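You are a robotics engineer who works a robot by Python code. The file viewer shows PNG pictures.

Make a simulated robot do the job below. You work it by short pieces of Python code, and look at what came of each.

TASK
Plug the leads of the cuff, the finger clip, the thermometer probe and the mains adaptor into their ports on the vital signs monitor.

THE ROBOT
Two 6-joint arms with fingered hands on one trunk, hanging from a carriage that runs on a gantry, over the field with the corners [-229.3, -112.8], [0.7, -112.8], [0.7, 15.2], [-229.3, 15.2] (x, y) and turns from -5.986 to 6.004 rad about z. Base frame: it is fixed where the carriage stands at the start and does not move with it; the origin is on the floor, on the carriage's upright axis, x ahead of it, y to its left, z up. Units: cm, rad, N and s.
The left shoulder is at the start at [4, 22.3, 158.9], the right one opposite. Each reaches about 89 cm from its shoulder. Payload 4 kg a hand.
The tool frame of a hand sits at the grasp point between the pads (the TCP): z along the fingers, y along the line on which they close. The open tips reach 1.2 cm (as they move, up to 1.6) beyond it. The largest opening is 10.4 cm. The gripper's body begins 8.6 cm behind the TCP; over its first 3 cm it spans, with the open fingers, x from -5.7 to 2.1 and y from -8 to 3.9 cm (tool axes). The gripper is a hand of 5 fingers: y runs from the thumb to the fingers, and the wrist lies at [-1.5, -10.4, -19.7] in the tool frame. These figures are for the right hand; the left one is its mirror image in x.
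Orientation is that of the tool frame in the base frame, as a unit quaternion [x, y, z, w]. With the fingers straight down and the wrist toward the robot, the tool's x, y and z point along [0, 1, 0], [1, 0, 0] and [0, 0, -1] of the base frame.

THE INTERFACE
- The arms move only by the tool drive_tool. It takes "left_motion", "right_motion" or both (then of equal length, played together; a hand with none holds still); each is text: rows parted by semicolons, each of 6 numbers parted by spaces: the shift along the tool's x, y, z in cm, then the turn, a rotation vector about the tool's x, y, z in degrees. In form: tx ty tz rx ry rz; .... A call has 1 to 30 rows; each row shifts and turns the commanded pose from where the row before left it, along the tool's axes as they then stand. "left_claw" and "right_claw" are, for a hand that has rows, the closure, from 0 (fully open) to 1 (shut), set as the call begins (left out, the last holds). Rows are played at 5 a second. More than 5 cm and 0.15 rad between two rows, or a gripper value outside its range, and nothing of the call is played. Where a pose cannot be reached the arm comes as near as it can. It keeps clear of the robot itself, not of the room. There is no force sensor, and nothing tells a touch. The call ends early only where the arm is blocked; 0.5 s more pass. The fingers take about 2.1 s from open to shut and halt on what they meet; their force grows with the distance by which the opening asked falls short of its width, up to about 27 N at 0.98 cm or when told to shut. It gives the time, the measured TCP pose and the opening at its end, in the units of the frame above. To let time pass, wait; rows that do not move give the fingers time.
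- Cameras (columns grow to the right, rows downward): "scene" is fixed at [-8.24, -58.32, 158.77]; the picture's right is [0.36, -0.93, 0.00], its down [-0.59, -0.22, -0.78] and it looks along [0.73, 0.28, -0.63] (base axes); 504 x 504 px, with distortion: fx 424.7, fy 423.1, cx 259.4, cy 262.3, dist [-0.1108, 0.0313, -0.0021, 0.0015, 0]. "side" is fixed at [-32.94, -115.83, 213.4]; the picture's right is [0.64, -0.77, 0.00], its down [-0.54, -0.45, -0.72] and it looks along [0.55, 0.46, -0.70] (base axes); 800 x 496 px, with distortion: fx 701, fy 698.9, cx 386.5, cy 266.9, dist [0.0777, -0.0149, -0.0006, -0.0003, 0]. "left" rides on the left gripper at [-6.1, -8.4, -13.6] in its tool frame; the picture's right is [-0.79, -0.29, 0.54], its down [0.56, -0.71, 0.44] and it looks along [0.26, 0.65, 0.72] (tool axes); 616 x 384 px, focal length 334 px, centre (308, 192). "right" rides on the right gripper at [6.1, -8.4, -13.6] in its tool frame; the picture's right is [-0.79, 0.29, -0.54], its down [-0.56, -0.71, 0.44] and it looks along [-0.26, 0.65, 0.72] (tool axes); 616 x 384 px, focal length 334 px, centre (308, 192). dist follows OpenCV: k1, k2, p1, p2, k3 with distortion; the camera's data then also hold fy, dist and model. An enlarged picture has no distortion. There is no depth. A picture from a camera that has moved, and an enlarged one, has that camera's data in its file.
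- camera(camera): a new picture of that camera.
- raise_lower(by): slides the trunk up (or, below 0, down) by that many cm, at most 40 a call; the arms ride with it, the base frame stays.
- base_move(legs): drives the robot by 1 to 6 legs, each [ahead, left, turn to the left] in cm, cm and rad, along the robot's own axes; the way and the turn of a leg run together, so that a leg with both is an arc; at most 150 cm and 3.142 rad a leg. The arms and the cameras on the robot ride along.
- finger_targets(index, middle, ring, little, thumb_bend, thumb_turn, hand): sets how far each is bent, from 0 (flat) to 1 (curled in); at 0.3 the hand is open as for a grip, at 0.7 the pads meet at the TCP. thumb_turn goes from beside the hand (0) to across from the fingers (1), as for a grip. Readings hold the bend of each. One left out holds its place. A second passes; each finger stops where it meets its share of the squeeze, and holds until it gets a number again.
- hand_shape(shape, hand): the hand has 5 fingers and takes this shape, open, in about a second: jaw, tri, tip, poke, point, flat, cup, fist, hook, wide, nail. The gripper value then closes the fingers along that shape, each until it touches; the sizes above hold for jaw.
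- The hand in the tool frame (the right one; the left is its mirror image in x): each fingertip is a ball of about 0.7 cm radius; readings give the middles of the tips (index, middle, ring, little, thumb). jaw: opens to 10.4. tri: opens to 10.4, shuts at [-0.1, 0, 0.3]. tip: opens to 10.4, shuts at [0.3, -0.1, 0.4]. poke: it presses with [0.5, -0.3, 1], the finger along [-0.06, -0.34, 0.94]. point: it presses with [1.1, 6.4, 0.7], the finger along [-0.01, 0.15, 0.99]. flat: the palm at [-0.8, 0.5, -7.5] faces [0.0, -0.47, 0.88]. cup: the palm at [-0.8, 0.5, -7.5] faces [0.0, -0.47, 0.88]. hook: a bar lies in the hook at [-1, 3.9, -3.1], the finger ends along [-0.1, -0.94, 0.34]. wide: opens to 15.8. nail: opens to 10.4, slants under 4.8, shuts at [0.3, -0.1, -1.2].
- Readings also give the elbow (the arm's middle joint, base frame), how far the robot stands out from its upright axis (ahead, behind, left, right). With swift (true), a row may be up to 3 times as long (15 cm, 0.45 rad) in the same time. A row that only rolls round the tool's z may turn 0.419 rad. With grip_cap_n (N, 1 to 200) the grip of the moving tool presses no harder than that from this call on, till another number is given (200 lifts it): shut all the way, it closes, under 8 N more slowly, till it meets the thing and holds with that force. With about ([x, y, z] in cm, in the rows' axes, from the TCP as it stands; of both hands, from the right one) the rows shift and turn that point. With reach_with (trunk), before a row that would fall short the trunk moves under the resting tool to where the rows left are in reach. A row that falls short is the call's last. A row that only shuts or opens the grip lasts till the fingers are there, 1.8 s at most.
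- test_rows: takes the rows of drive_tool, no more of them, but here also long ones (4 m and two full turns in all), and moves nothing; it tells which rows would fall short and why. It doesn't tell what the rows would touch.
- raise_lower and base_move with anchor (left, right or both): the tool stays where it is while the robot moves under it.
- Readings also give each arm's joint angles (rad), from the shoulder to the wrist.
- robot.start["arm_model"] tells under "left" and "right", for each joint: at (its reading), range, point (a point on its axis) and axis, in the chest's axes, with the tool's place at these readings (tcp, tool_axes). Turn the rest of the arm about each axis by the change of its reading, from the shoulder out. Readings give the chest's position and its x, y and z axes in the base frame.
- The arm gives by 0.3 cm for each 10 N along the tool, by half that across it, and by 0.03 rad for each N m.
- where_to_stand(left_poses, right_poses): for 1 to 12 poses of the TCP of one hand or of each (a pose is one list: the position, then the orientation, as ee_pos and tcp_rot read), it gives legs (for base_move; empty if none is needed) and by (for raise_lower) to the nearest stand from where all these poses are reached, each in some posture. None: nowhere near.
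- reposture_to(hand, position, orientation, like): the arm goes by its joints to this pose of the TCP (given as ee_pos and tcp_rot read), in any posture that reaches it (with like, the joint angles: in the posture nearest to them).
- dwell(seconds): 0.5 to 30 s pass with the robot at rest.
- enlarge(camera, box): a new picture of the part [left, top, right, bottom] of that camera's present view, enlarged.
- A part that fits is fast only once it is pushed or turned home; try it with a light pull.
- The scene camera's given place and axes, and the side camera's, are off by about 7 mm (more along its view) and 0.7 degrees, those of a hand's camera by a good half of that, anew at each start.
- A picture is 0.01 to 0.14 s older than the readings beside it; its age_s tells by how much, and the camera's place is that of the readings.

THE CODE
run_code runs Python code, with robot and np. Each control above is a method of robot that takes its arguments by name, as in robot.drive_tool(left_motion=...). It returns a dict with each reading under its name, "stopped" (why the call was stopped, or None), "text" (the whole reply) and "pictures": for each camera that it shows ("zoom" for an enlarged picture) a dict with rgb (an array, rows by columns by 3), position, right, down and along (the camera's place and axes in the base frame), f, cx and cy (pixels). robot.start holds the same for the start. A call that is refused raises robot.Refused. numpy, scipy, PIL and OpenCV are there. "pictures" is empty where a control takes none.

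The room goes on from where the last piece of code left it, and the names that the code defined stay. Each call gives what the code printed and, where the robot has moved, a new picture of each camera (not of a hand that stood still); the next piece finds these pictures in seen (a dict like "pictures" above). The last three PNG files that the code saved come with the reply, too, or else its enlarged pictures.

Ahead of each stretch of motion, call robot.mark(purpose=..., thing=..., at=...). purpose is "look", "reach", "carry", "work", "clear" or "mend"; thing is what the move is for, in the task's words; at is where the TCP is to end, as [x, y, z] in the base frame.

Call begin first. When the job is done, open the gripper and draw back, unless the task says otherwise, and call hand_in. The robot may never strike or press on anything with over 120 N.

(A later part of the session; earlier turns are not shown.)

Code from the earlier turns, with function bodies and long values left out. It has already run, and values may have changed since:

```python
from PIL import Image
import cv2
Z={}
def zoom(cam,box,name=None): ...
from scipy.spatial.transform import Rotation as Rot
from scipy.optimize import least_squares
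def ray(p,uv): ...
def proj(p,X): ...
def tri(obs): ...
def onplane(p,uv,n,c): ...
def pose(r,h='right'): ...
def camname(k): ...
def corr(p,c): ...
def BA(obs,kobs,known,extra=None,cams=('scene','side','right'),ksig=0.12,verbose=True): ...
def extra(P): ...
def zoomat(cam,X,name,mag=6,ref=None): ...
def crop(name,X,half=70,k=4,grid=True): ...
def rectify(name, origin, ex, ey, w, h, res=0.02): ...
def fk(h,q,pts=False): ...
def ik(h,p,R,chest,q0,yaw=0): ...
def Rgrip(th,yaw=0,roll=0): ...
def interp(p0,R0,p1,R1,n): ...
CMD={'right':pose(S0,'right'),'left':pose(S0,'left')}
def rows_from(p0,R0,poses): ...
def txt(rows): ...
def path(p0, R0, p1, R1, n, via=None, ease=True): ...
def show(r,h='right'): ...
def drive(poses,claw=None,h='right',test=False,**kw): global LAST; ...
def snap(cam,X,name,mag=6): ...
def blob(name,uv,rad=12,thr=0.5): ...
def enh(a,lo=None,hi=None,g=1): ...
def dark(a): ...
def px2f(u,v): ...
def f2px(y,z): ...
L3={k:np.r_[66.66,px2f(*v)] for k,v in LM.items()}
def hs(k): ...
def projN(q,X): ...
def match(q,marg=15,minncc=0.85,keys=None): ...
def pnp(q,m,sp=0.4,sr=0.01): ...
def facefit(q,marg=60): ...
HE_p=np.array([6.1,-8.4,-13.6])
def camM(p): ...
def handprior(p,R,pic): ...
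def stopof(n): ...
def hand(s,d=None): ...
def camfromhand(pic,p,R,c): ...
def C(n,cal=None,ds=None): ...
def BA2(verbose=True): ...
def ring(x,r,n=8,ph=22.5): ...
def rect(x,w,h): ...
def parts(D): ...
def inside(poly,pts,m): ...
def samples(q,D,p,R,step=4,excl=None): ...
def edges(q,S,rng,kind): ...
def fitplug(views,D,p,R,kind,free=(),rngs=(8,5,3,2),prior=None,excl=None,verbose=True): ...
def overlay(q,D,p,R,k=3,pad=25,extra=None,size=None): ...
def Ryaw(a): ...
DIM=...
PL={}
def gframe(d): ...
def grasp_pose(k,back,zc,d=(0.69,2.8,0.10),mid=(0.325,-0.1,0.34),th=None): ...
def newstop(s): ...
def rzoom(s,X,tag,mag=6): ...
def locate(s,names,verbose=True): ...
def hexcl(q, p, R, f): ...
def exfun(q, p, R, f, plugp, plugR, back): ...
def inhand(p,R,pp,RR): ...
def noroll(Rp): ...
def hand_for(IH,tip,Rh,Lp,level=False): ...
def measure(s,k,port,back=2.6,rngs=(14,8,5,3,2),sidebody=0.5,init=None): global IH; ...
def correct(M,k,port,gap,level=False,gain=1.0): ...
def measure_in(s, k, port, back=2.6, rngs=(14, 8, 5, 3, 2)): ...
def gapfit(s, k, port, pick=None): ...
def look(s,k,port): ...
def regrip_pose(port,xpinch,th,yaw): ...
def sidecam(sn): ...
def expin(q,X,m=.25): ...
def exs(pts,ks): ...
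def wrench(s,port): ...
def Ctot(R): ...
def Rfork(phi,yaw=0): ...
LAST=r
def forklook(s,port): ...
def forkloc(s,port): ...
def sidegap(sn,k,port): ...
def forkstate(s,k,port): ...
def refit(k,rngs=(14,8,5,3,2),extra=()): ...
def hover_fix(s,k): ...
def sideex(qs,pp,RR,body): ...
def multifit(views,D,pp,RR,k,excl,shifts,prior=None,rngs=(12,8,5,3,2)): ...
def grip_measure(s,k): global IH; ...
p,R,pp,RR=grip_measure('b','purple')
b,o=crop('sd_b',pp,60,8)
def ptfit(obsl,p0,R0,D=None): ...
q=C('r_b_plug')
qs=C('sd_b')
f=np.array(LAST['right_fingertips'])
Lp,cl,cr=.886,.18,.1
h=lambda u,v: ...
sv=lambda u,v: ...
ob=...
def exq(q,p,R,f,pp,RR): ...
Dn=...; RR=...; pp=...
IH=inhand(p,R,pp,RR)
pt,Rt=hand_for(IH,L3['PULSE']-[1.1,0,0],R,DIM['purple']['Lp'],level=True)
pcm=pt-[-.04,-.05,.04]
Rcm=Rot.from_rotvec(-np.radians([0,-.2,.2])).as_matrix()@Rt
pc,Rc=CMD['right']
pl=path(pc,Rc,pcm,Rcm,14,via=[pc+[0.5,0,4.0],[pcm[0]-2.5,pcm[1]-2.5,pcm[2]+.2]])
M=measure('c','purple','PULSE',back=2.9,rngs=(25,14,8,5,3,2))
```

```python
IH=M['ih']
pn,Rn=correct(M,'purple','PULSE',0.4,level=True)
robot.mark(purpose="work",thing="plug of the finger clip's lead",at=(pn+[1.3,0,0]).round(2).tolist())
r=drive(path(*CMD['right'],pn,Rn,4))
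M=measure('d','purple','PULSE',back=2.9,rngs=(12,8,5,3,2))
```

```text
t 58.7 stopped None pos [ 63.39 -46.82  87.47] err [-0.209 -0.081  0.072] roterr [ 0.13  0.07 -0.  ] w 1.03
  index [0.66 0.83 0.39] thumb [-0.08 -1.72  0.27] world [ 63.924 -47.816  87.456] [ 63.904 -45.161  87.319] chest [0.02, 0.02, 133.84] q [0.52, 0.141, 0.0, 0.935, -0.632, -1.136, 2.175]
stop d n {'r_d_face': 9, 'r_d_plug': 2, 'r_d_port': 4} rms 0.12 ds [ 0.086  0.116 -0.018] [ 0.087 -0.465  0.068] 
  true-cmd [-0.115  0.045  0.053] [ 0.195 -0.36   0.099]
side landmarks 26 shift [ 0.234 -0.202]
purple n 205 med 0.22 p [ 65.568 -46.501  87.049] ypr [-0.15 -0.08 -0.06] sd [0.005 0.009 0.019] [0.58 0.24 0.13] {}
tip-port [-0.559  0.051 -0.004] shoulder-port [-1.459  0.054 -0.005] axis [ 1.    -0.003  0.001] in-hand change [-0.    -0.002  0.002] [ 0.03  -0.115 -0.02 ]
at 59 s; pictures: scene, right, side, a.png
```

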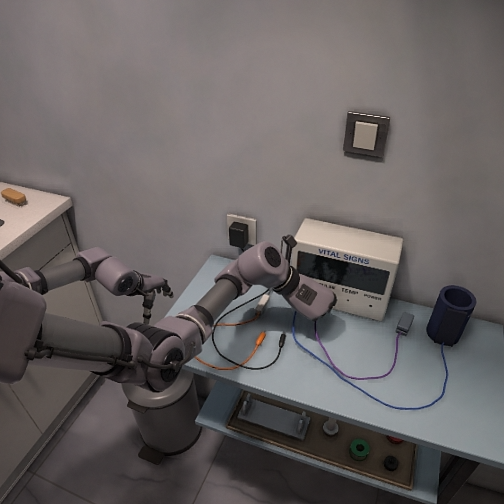

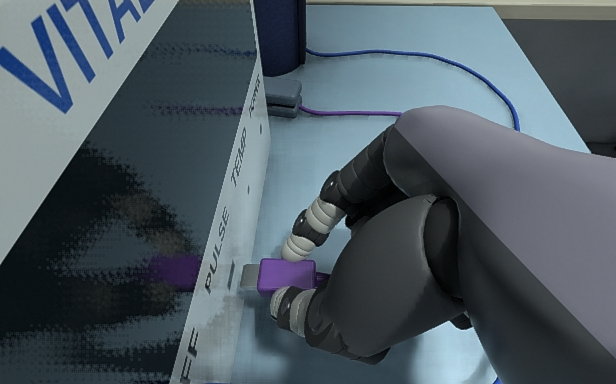

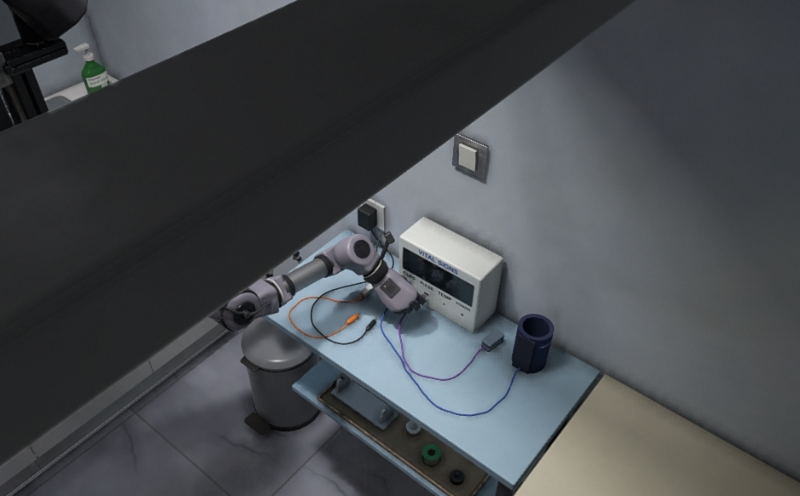

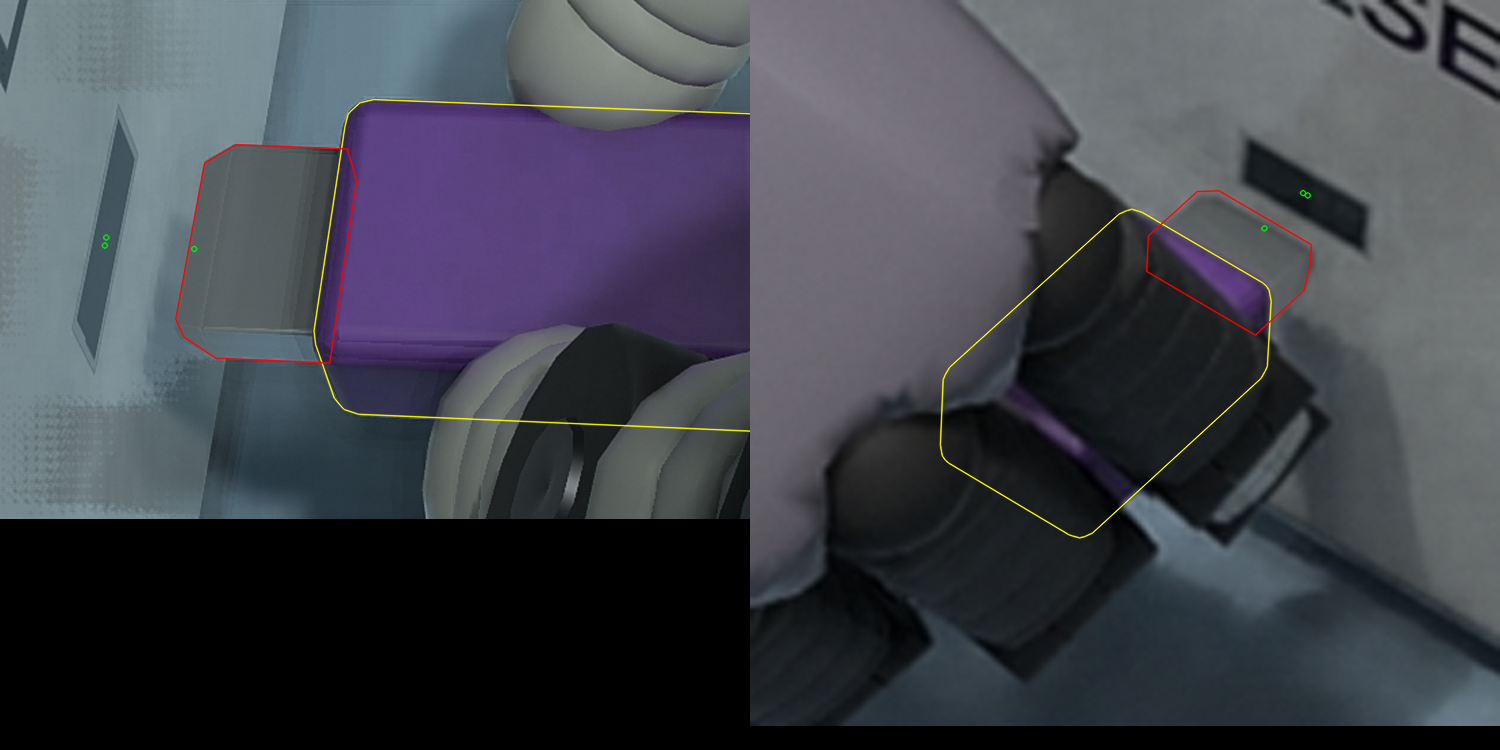

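```python
IH=M['ih']
pc,Rc=CMD['right'];BASE=[M['p']-pc,Rot.from_matrix(M['R']@Rc.T).as_rotvec()]
r=drive([(pc+[x,-.05,0.0],Rc) for x in(0.2,0.5,0.8,1.05,1.3)])
look('e','purple','PULSE');wrench('e','PULSE')
```

```text
t 60.2 stopped None pos [ 64.49 -46.9   87.27] err [-0.409 -0.111 -0.128] roterr [0.11 0.21 0.12] w 0.9
  index [0.66 0.83 0.39] thumb [-0.09 -1.5   0.21] world [ 65.026 -47.894  87.255] [ 64.904 -45.446  87.147] chest [-0.07, -0.12, 133.78] q [0.569, 0.14, 0.0, 0.855, -0.644, -1.11, 2.19]
stop e n {'r_e_face': 9, 'r_e_plug': 2, 'r_e_port': 2} rms 0.24 ds [-0.036  0.029  0.083] [ 0.061 -0.083  0.025] 
  true-cmd [-0.41  -0.071 -0.01 ] [0.213 0.156 0.12 ]
gap -0.695000000000001 index [-2.002 -1.299  0.318] thumb [-2.124  1.15   0.214] tilt [1.0, -0.0001, -0.0008]
  force on plug [12.8  6.7  2.8] moment at mouth Ncm [ -4. -16. -14.]
at 60 s; pictures: scene, right, side, a.png
```

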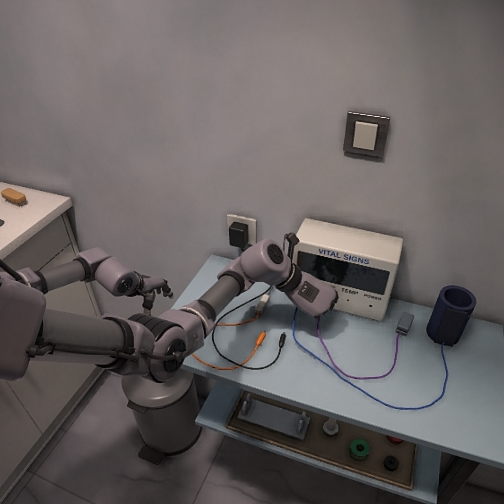

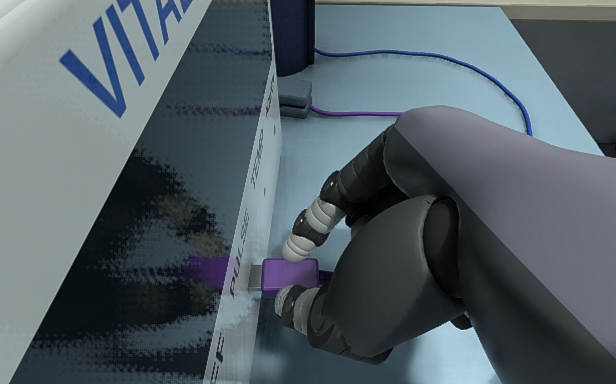

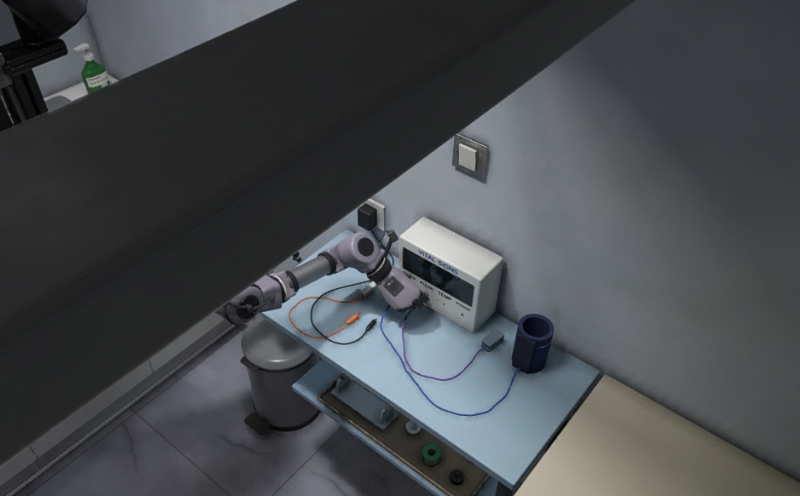

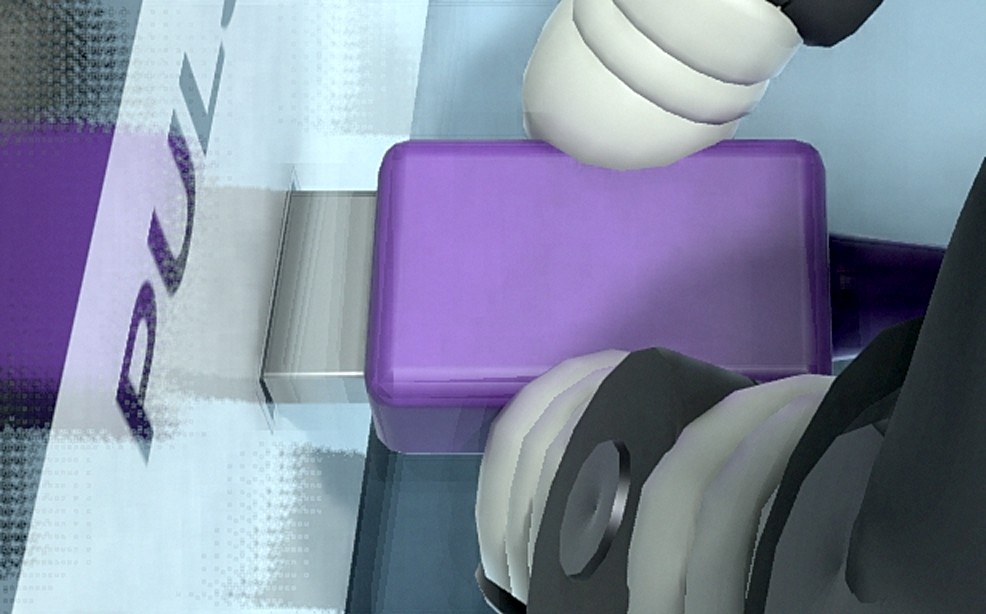

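```python
def fit_in(s,k,port,inits,tipw=True):
    X=L3[port];D=DIM[k];p,R=hand(s);f=np.array(LAST['right_fingertips'])
    n=rzoom(s,X-[1.6,0,0],'plug6',6);q=C(n);snap('side',X+[-1,-2,1],'sd_'+s,6);qs=sidecam('sd_'+s)
    out=[]
    for pp,RR in inits:
        e0=exq(q,p,R,f,pp,RR);e1=expin(q,X,.12)
        a=projN(q,pp-RR[:,0]*2.3);b=projN(q,pp-RR[:,0]*3.3)
        ex=lambda pts,ks:(hexcl(q,p,R,f)(pts,ks)|e1(pts,ks)|((pts[:,0]>projN(q,R@f[4]+p)[0]-95)&(pts[:,1]>projN(q,R@f[4]+p)[1]-150)))
        def pr(p_,R_,D_):
            t=p_+R_[:,0]*((X[0]-p_[0])/R_[0,0]);return np.repeat((t-X)[1:]/.02,4)
        _,p1,R1=fitplug([q],D,pp,RR,k,rngs=(14,8,5,3,2),excl={0:ex},prior=pr)
        out.append((p1,R1))
    p1,R1=out[0];print('shoulder-port',p1-X,'index',R1.T@(R@f[0]+p-p1),'thumb',R1.T@(R@f[4]+p-p1))
    Image.fromarray(np.hstack([overlay(q,D,p1,R1,size=750,pad=60,extra=[X]),overlay(qs,D,p1,R1,size=750,pad=40,extra=[X])])).save('a.png')
    return out
X=L3['PULSE']
o=fit_in('e','purple','PULSE',[(X+[-.7,-.05,.06],Rot.from_euler('ZYX',[4,5,0],degrees=True).as_matrix()),(X+[-.7,0,0],Rot.from_euler('ZYX',[2,0,0],degrees=True).as_matrix())])
```

```text
purple n 151 med 0.43 p [ 66.385 -46.58   87.102] ypr [ 1.84  1.31 -0.75] sd [0.003 0.008 0.018] [0.91 0.4  0.2 ] {}
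purple n 163 med 0.26 p [ 66.389 -46.527  87.212] ypr [ 3.43 -1.83 -2.49] sd [0.002 0.009 0.018] [0.57 0.38 0.18] {}
shoulder-port [-0.642 -0.025  0.048] index [-1.406 -1.233  0.222] thumb [-1.447  1.22   0.149]
at 60 s; pictures: a.png
```

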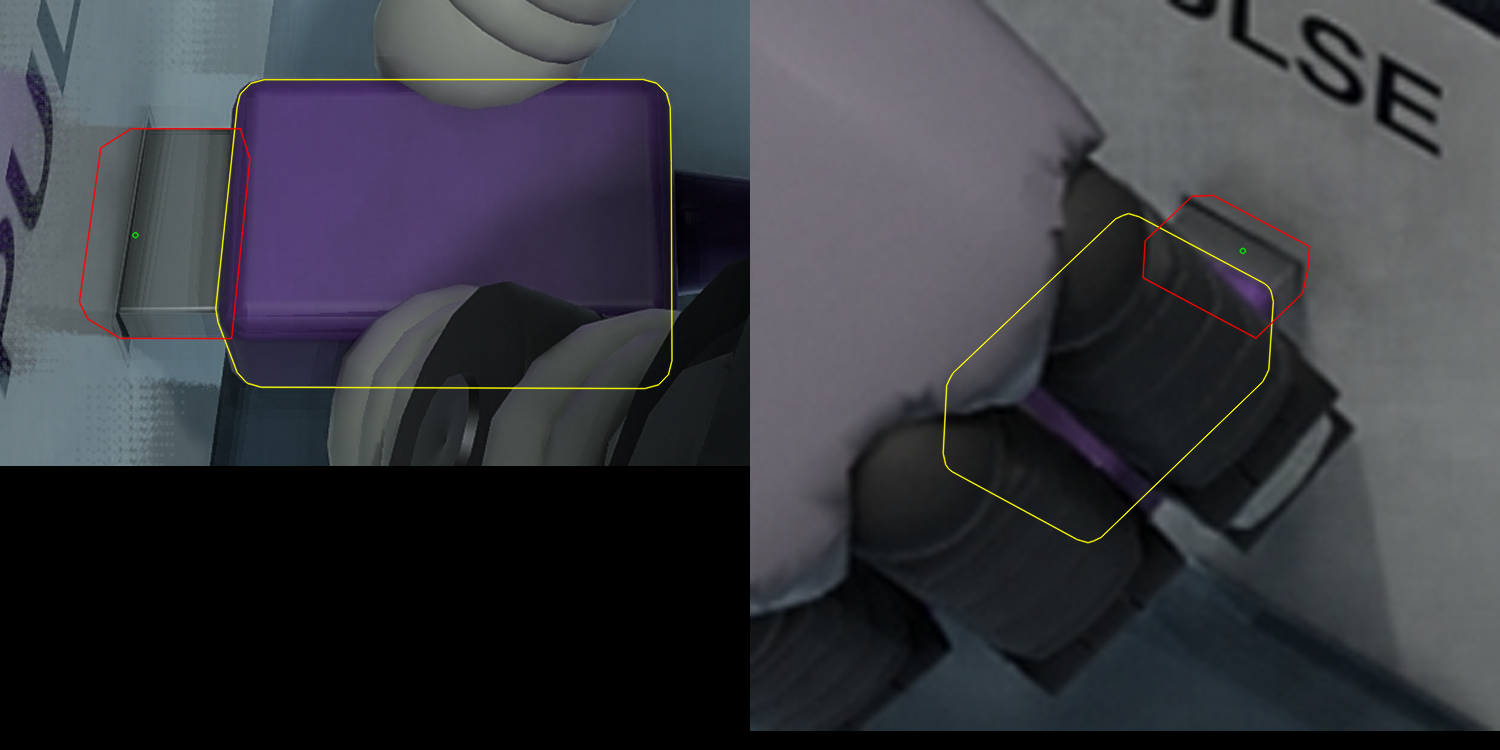

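```python
def about(pc,Rc,c,rv):
    dR=Rot.from_rotvec(np.radians(rv)).as_matrix();return c+dR@(pc-c),dR@Rc
pc,Rc=CMD['right'];c=pc+Rc@np.array([.3,-.33,.3])
p1,R1=about(pc,Rc,c,[0,0,-5])
r=drive(path(pc,Rc,p1+[.55,.06,-.04],R1,4,ease=False))
look('f','purple','PULSE');wrench('f','PULSE')
```

```text
t 61.3 stopped None pos [ 64.64 -46.96  87.16] err [-0.792 -0.274 -0.198] roterr [ 0.26  0.12 -0.05] w 0.87
  index [0.55 0.88 0.39] thumb [-0.3  -1.37  0.13] world [ 64.983 -48.011  87.079] [ 64.935 -45.594  86.982] chest [-0.12, -0.06, 133.84] q [0.627, 0.122, 0.0, 0.754, -0.691, -1.138, 2.293]
stop f n {'r_f_face': 7, 'r_f_port': 1} rms 0.23 ds [0.033 0.068 0.076] [-0.021 -0.045  0.102] 
  true-cmd [-0.694 -0.172 -0.064] [0.27  0.165 0.145]
gap -0.6750000000000009 index [-1.943 -1.353  0.158] thumb [-1.999  1.063  0.062] tilt [1.0, -0.0002, -0.0018]
  force on plug [25.3 12.9  5.1] moment at mouth Ncm [ -9.  -7. -25.]
at 61 s; pictures: scene, right, side, a.png
```

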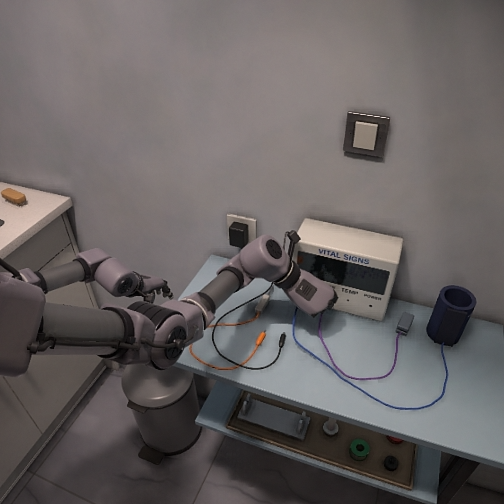

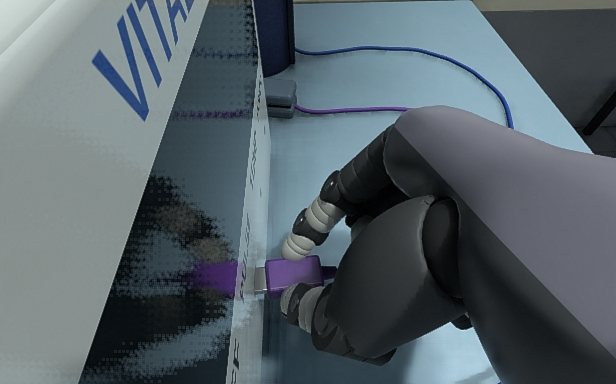

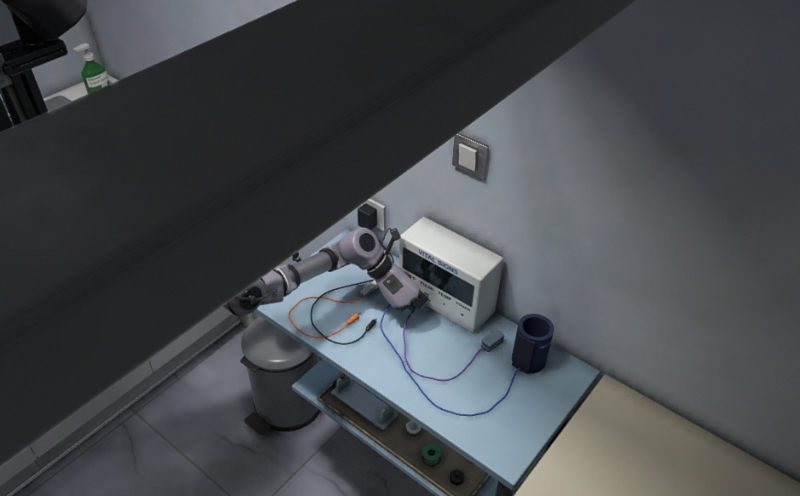

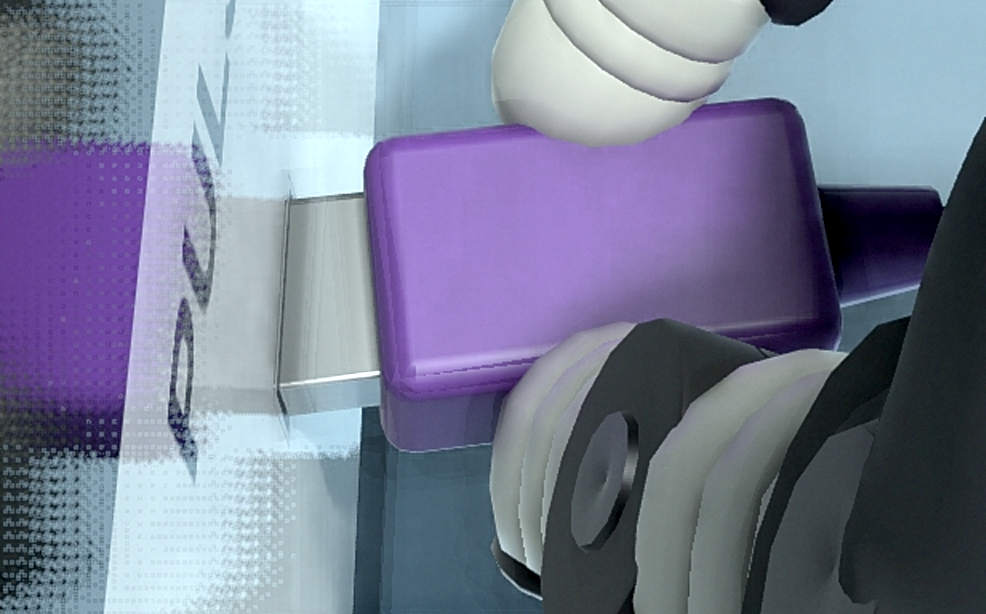

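```python
o=fit_in('f','purple','PULSE',[(X+[-.62,-.07,.0],Rot.from_euler('ZYX',[7,0,0],degrees=True).as_matrix()),(X+[-.62,-.07,0],Rot.from_euler('ZYX',[5,-3,-3],degrees=True).as_matrix()),(X+[-.62,-.07,0],Rot.from_euler('ZYX',[6,3,3],degrees=True).as_matrix())])
for n in('r_e_plug6','r_f_plug6'):
    b,oo=crop(n,X+[-.2,0,0],110,4);Z[n+'c']=b
Image.fromarray(np.hstack([enh(Z['r_e_plug6c'],g=.8),enh(Z['r_f_plug6c'],g=.8)])).save('b.png')
```

```text
purple n 161 med 0.31 p [ 66.469 -46.588  87.113] ypr [ 6.65 -5.4   2.21] sd [0.005 0.006 0.013] [1.03 0.49 0.29] {}
purple n 163 med 0.35 p [ 66.477 -46.577  87.129] ypr [ 6.34 -4.63  0.09] sd [0.003 0.007 0.014] [0.85 0.39 0.24] {}
purple n 162 med 0.36 p [ 66.471 -46.588  87.112] ypr [ 6.53 -5.13  1.81] sd [0.004 0.007 0.013] [1.08 0.47 0.29] {}
shoulder-port [-0.558 -0.033  0.059] index [-1.512 -1.141  0.286] thumb [-1.298  1.26   0.077]
at 61 s; pictures: a.png, b.png
```

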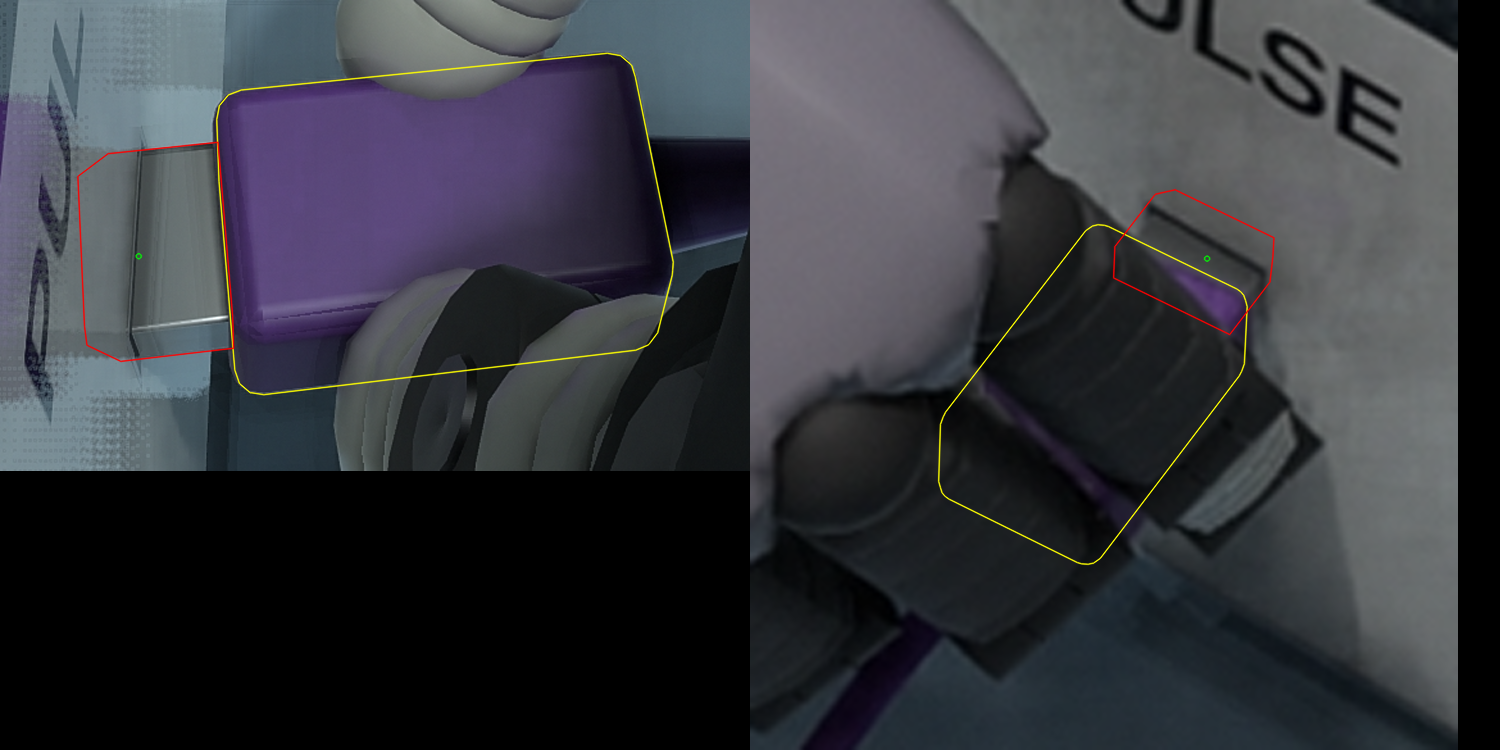

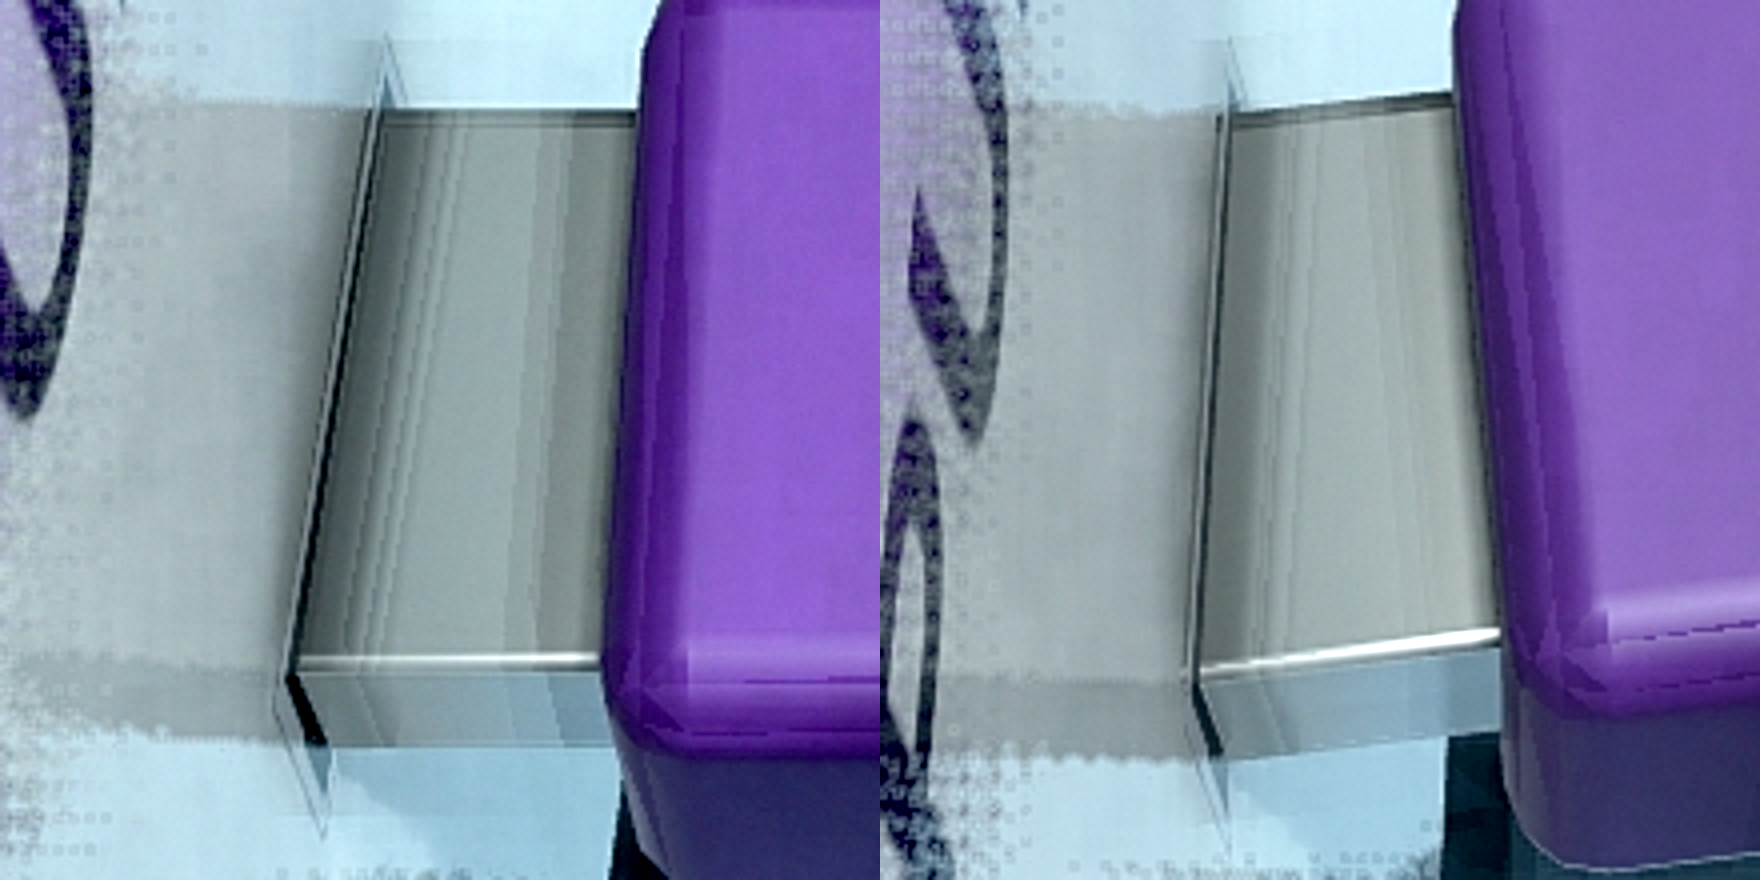

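```python
pc,Rc=CMD['right'];c=pc+Rc@np.array([.3,-.33,.3])
p1,R1=about(pc,Rc,c,[0,0,-2])
r=drive(path(pc,Rc,p1+[.05,.27,.22],R1,3,ease=False))
look('g','purple','PULSE');wrench('g','PULSE')
def ypr(a,b,c): return Rot.from_euler('ZYX',[a,b,c],degrees=True).as_matrix()
def fit_in(s,k,port,gaps,verbose=True):
    X=L3[port];D=DIM[k];p,R=hand(s);f=np.array(LAST['right_fingertips'])
    n=rzoom(s,X-[1.6,0,0],'plug6',6);q=C(n);snap('side',X+[-1,-2,1],'sd_'+s,6);qs=sidecam('sd_'+s)
    e0=hexcl(q,p,R,f);e1=expin(q,X,.12);ut=projN(q,R@f[4]+p)
    ex=lambda pts,ks:(e0(pts,ks)|e1(pts,ks)|((pts[:,0]>ut[0]-95)&(pts[:,1]>ut[1]-150)))
    def pr(p_,R_,D_):
        t=p_+R_[:,0]*((X[0]-p_[0])/R_[0,0]);return np.repeat((t-X)[1:]/.03,8)
    res=[]
    for g in gaps:
      for a,b in((0,0),(4,0),(-4,0),(0,-4),(0,4)):
        R0=ypr(a,b,0)
        _,p1,R1=fitplug([q],D,X-R0[:,0]*g,R0,k,rngs=(12,7,4,2),excl={0:ex},prior=pr,verbose=False)
        E=edges(q,samples(q,D,p1,R1,excl=ex),2,k);V=parts(D)
        sc=sum(abs((projN(q,(V[kk][i]*(1-t)+V[kk][j]*t)@R1.T+p1)-u)@nn)<.9 for kk,i,j,t,u,nn in E)
        res.append((sc,p1,R1))
    res.sort(key=lambda t:-t[0])
    for sc,p1,R1 in res[:3]: print('  score',sc,'shoulder-port',p1-X,'ypr',Rot.from_matrix(R1).as_euler('ZYX',degrees=True).round(1))
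    sc,p1,R1=res[0];print('  index',R1.T@(R@f[0]+p-p1),'thumb',R1.T@(R@f[4]+p-p1))
    Image.fromarray(np.hstack([overlay(q,D,p1,R1,size=750,pad=60,extra=[X]),overlay(qs,D,p1,R1,size=750,pad=40,extra=[X])])).save('a.png')
    return p1,R1
g=-gapfit('g','purple','PULSE')
o=fit_in('g','purple','PULSE',[max(g-.08,0)])
```

```text
t 62.1 stopped None pos [ 64.79 -46.73  87.49] err [-0.686 -0.332 -0.088] roterr [ 0.29  0.29 -0.01] w 0.86
  index [0.55 0.88 0.39] thumb [-0.19 -1.33  0.19] world [ 65.096 -47.792  87.407] [ 65.232 -45.459  87.32 ] chest [-0.1, -0.07, 133.83] q [0.644, 0.113, 0.0, 0.728, -0.705, -1.161, 2.328]
stop g n {'r_g_face': 3, 'r_g_port': 1} rms 0.1 ds [-0.005  0.072 -0.03 ] [-0.011  0.002  0.035] 
  true-cmd [-0.683 -0.246 -0.168] [0.25  0.321 0.078]
gap -0.4650000000000007 index [-1.926 -1.151  0.274] thumb [-1.794  1.182  0.184] tilt [1.0, 0.0, -0.0016]
  force on plug [25.5 16.8  8. ] moment at mouth Ncm [-10.  -7. -34.]
  score 121 shoulder-port [-0.434  0.058  0.17 ] ypr [ 2.3 -1.3 -2.1]
  score 121 shoulder-port [-0.434  0.058  0.17 ] ypr [ 2.3 -1.3 -2.2]
  score 120 shoulder-port [-0.434  0.058  0.17 ] ypr [ 2.3 -1.3 -2.1]
  index [-1.536 -1.153  0.097] thumb [-1.313  1.176  0.089]
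at 62 s; pictures: scene, side, a.png
```

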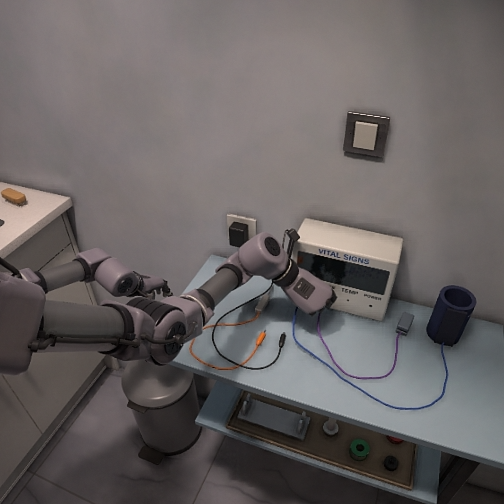

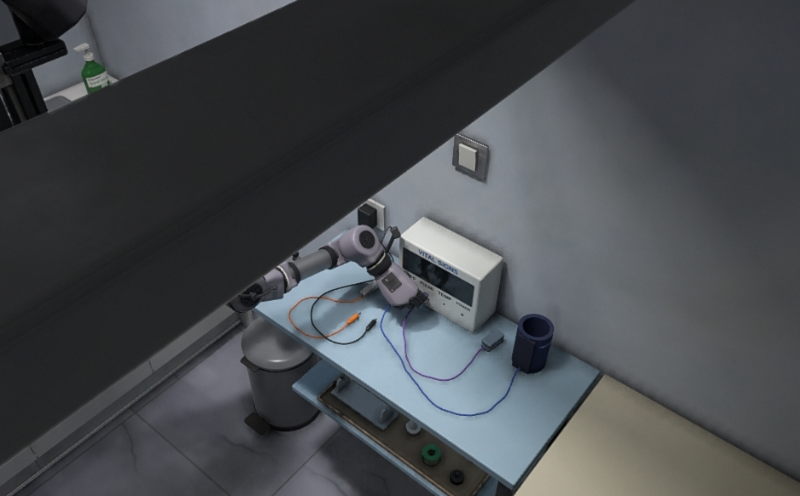

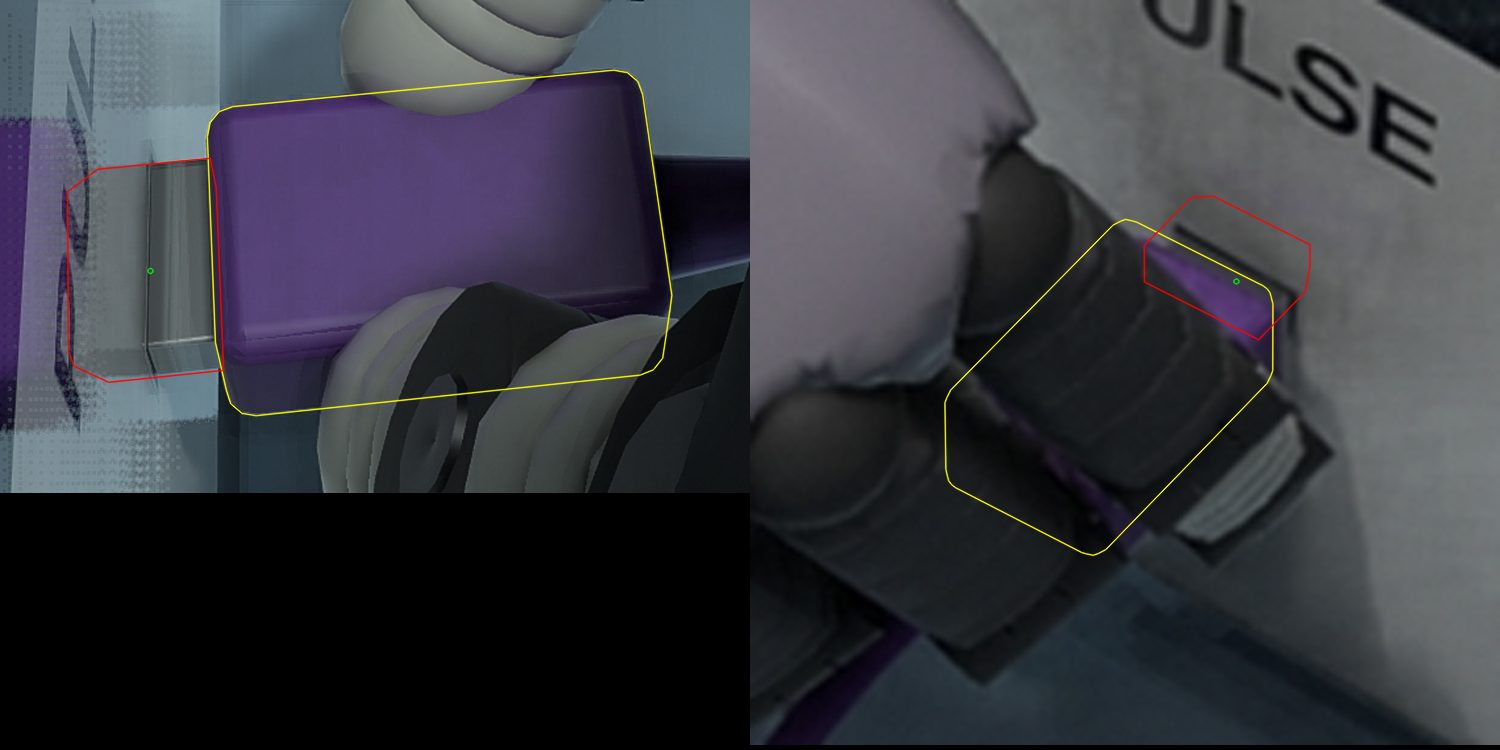

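```python
pc,Rc=CMD['right'];print('camera',Rc@HE_p+pc)
r=drive([(pc+np.array(o),Rc) for o in[(.15,.04,.02),(.35,.06,.02),(.55,.07,.02)]])
look('h','purple','PULSE');wrench('h','PULSE')
g=-gapfit('h','purple','PULSE')
o=fit_in('h','purple','PULSE',[max(g-.05,0)])
```

```text
camera [ 65.84  -38.586 102.795]
t 63.0 stopped None pos [ 65.09 -46.44  87.28] err [-0.936 -0.112 -0.318] roterr [0.17 0.46 0.08] w 0.83
  index [0.55 0.88 0.39] thumb [-0.06 -1.42  0.19] world [ 65.398 -47.502  87.199] [ 65.662 -45.129  87.183] chest [-0.14, -0.05, 133.84] q [0.665, 0.11, 0.0, 0.695, -0.714, -1.152, 2.337]
stop h n {'r_h_face': 1, 'r_h_port': 1} rms 0.09 ds [ 0.06  -0.079  0.058] [ 0.002  0.001 -0.001] 
  true-cmd [-0.877 -0.207 -0.187] [0.228 0.481 0.069]
gap -0.0250000000000003 index [-1.57  -1.042  0.274] thumb [-1.306  1.331  0.261] tilt [1.0, -0.0002, -0.002]
  force on plug [33.8 15.   9.3] moment at mouth Ncm [ -7. -12. -27.]
  score 113 shoulder-port [-0.038  0.057  0.111] ypr [-1.6  0.5 -2.1]
  score 113 shoulder-port [-0.038  0.056  0.108] ypr [-1.6  0.5 -2.1]
  score 112 shoulder-port [-0.038  0.057  0.111] ypr [-1.6  0.5 -2.1]
  index [-1.503 -1.145  0.108] thumb [-1.303  1.233  0.183]
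at 63 s; pictures: scene, right, side, a.png
```

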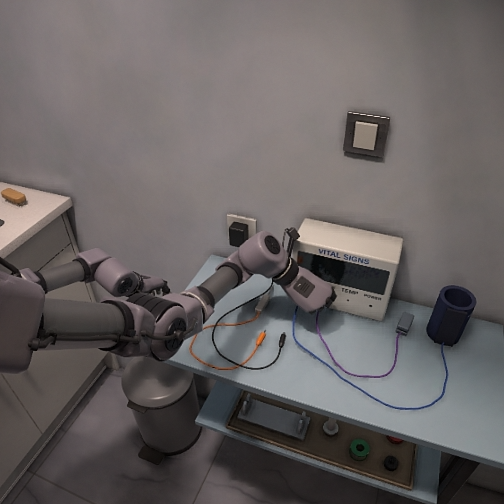

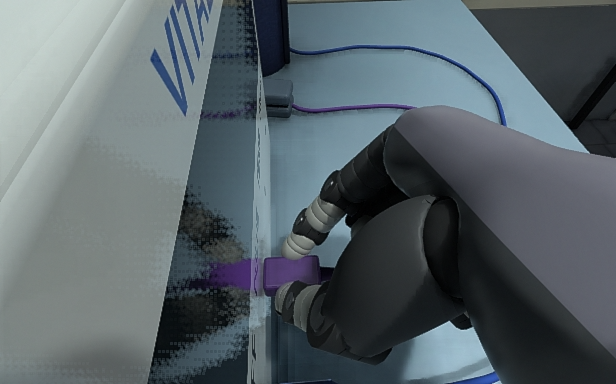

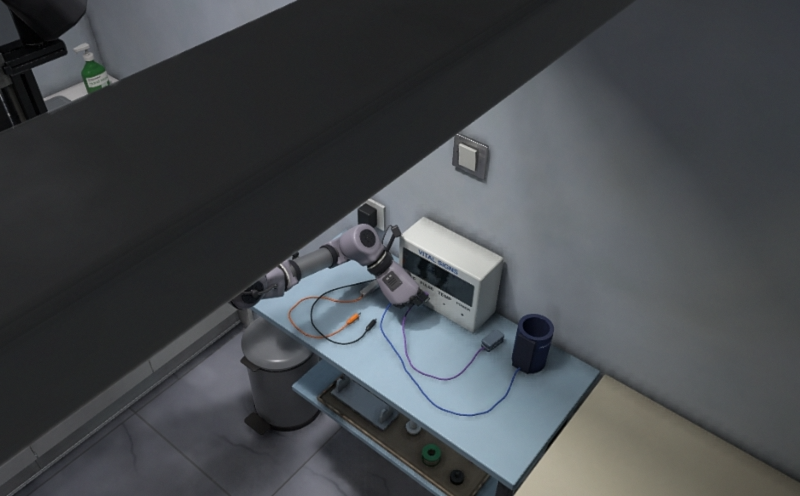

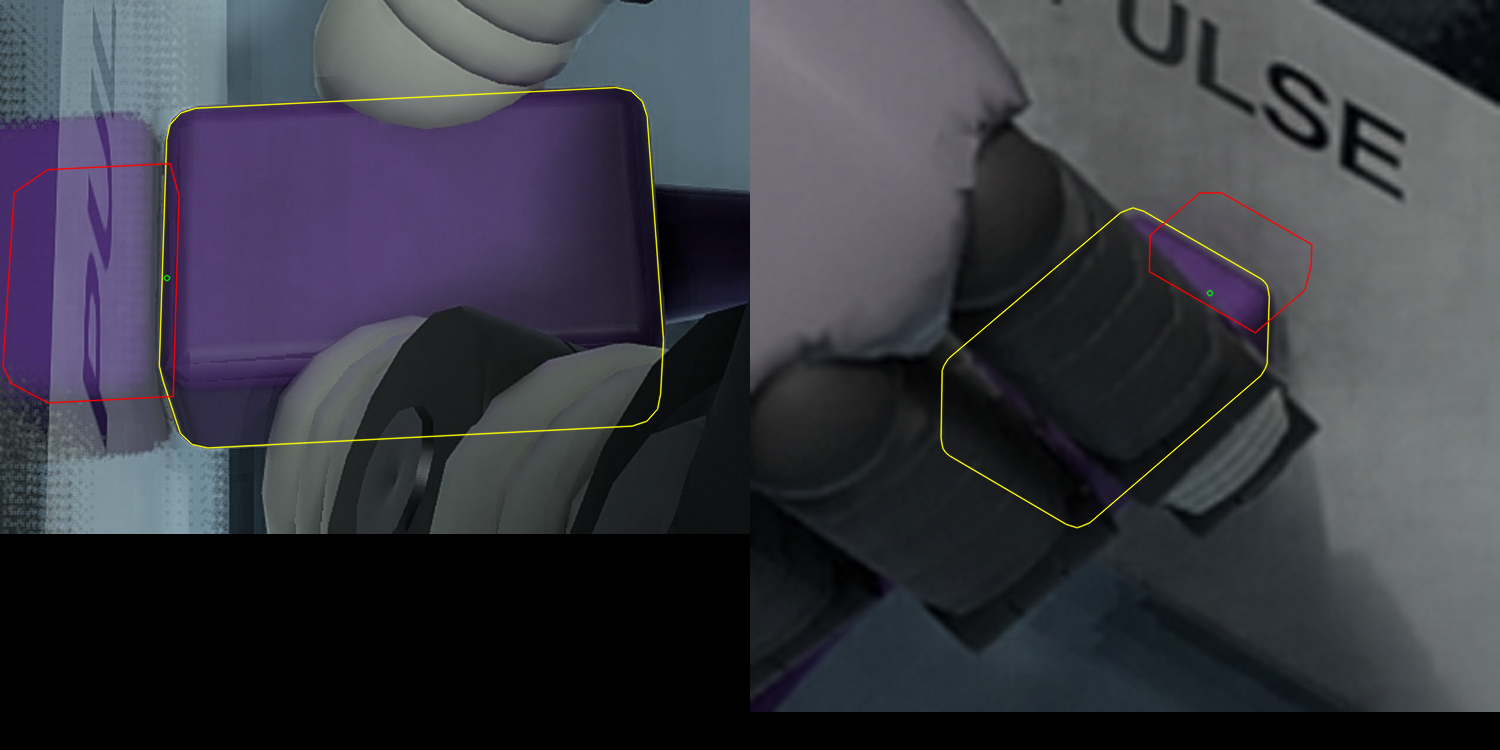

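```python
pc,Rc=CMD['right']
r=drive([(pc+np.array([.12,-.07,-.02]),Rc)])
look('i','purple','PULSE');wrench('i','PULSE')
a,_=crop('r_h_plug6',X,120,3)
n=rzoom('i',X-[1.6,0,0],'plug6',6);b,_=crop(n,X,120,3)
Image.fromarray(np.hstack([enh(a,g=.8),enh(b,g=.8)])).save('a.png')
snap('side',X+[-1,-2,1],'sd_i',6);print(sidegap('sd_h','purple','PULSE'),sidegap('sd_i','purple','PULSE'))
```

```text
t 63.5 stopped None pos [ 65.11 -46.43  87.27] err [-1.036 -0.032 -0.308] roterr [0.17 0.46 0.08] w 0.84
  index [0.6  0.96 0.5 ] thumb [-0.06 -1.42  0.19] world [ 65.486 -47.6    87.119] [ 65.682 -45.119  87.173] chest [-0.13, -0.08, 133.73] q [0.667, 0.11, 0.0, 0.689, -0.716, -1.15, 2.339]
stop i n {'r_i_face': 1, 'r_i_port': 1} rms 0.13 ds [ 0.058 -0.08   0.058] [ 0.002  0.001 -0.001] 
  true-cmd [-0.977 -0.131 -0.18 ] [0.208 0.514 0.087]
gap -0.0250000000000003 index [-1.483 -1.143  0.192] thumb [-1.287  1.337  0.247] tilt [1.0, -0.0002, -0.0023]
  force on plug [37.8 11.1  9.6] moment at mouth Ncm [ -4. -12. -21.]
-0.09000000000000036 -0.09000000000000036
at 63 s; pictures: scene, side, a.png
```

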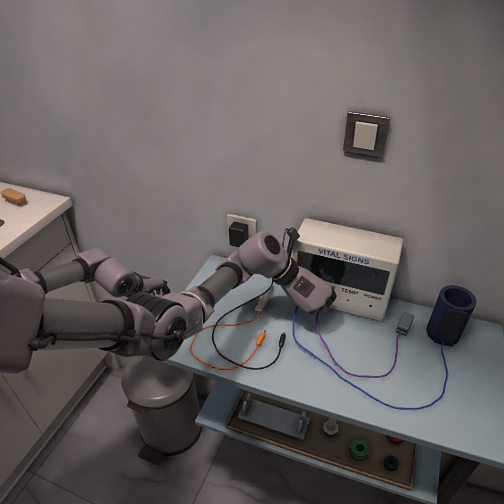

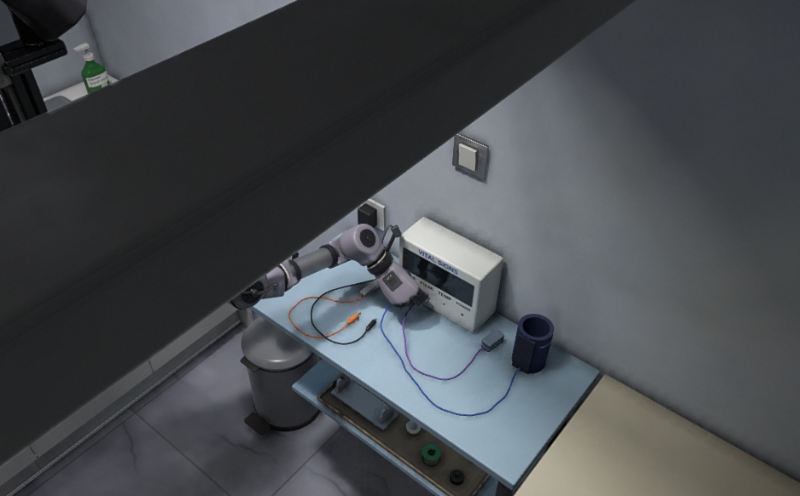

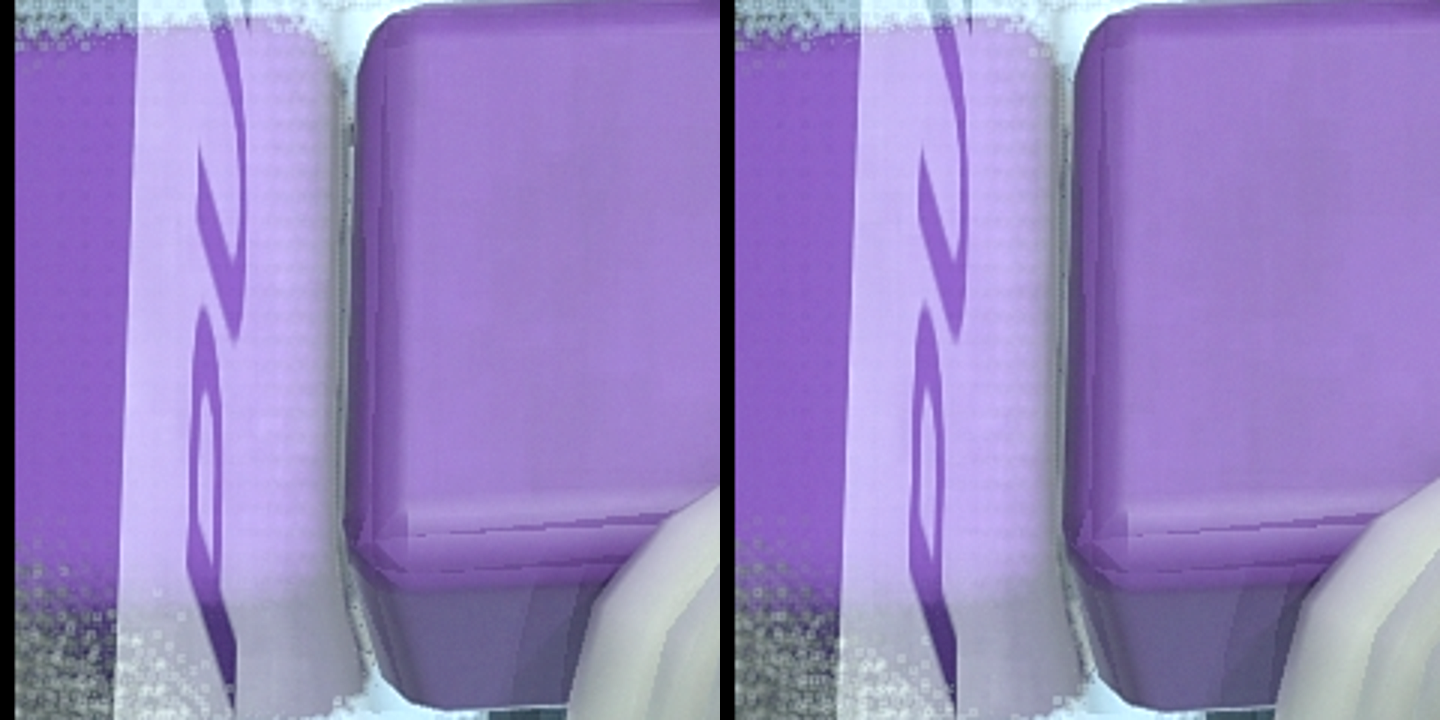

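```python
pc,Rc=CMD['right']
r=drive([(pc+np.array(o),Rc) for o in[(-.4,-.05,-.08),(-.8,-.1,-.16),(-1.1,-.14,-.2),(-1.25,-.14,-.2)]])
look('j','purple','PULSE');wrench('j','PULSE')
n=rzoom('j',X-[1.6,0,0],'plug6',6);b,_=crop(n,X,120,3)
Image.fromarray(np.hstack([enh(a,g=.8),enh(b,g=.8)])).save('a.png')
snap('side',X+[-1,-2,1],'sd_j',6);print(sidegap('sd_j','purple','PULSE'))
```

```text
t 64.6 stopped None pos [ 64.87 -46.36  87.34] err [-0.026  0.178 -0.038] roterr [ 0.32 -0.17  0.39] w 0.82
  index [0.59 0.96 0.48] thumb [ 0.16 -1.68  0.28] world [ 65.235 -47.521  87.201] [ 65.745 -44.89   87.32 ] chest [0.08, 0.05, 133.91] q [0.628, 0.113, 0.0, 0.749, -0.703, -1.155, 2.325]
stop j n {'r_j_face': 5, 'r_j_port': 1} rms 0.12 ds [-0.011 -0.036  0.035] [-0.018 -0.002  0.053] 
  true-cmd [-0.028  0.093 -0.006] [ 0.27  -0.169  0.548]
gap -2.825000000000003 index [-1.791 -1.05   0.18 ] thumb [-1.288  1.582  0.296] tilt [1.0, 0.0003, 0.0]
  force on plug [-3.6 -3.   1.8] moment at mouth Ncm [ -3.  -9. -19.]
-0.20000000000000046
at 65 s; pictures: scene, right, left, side, a.png
```

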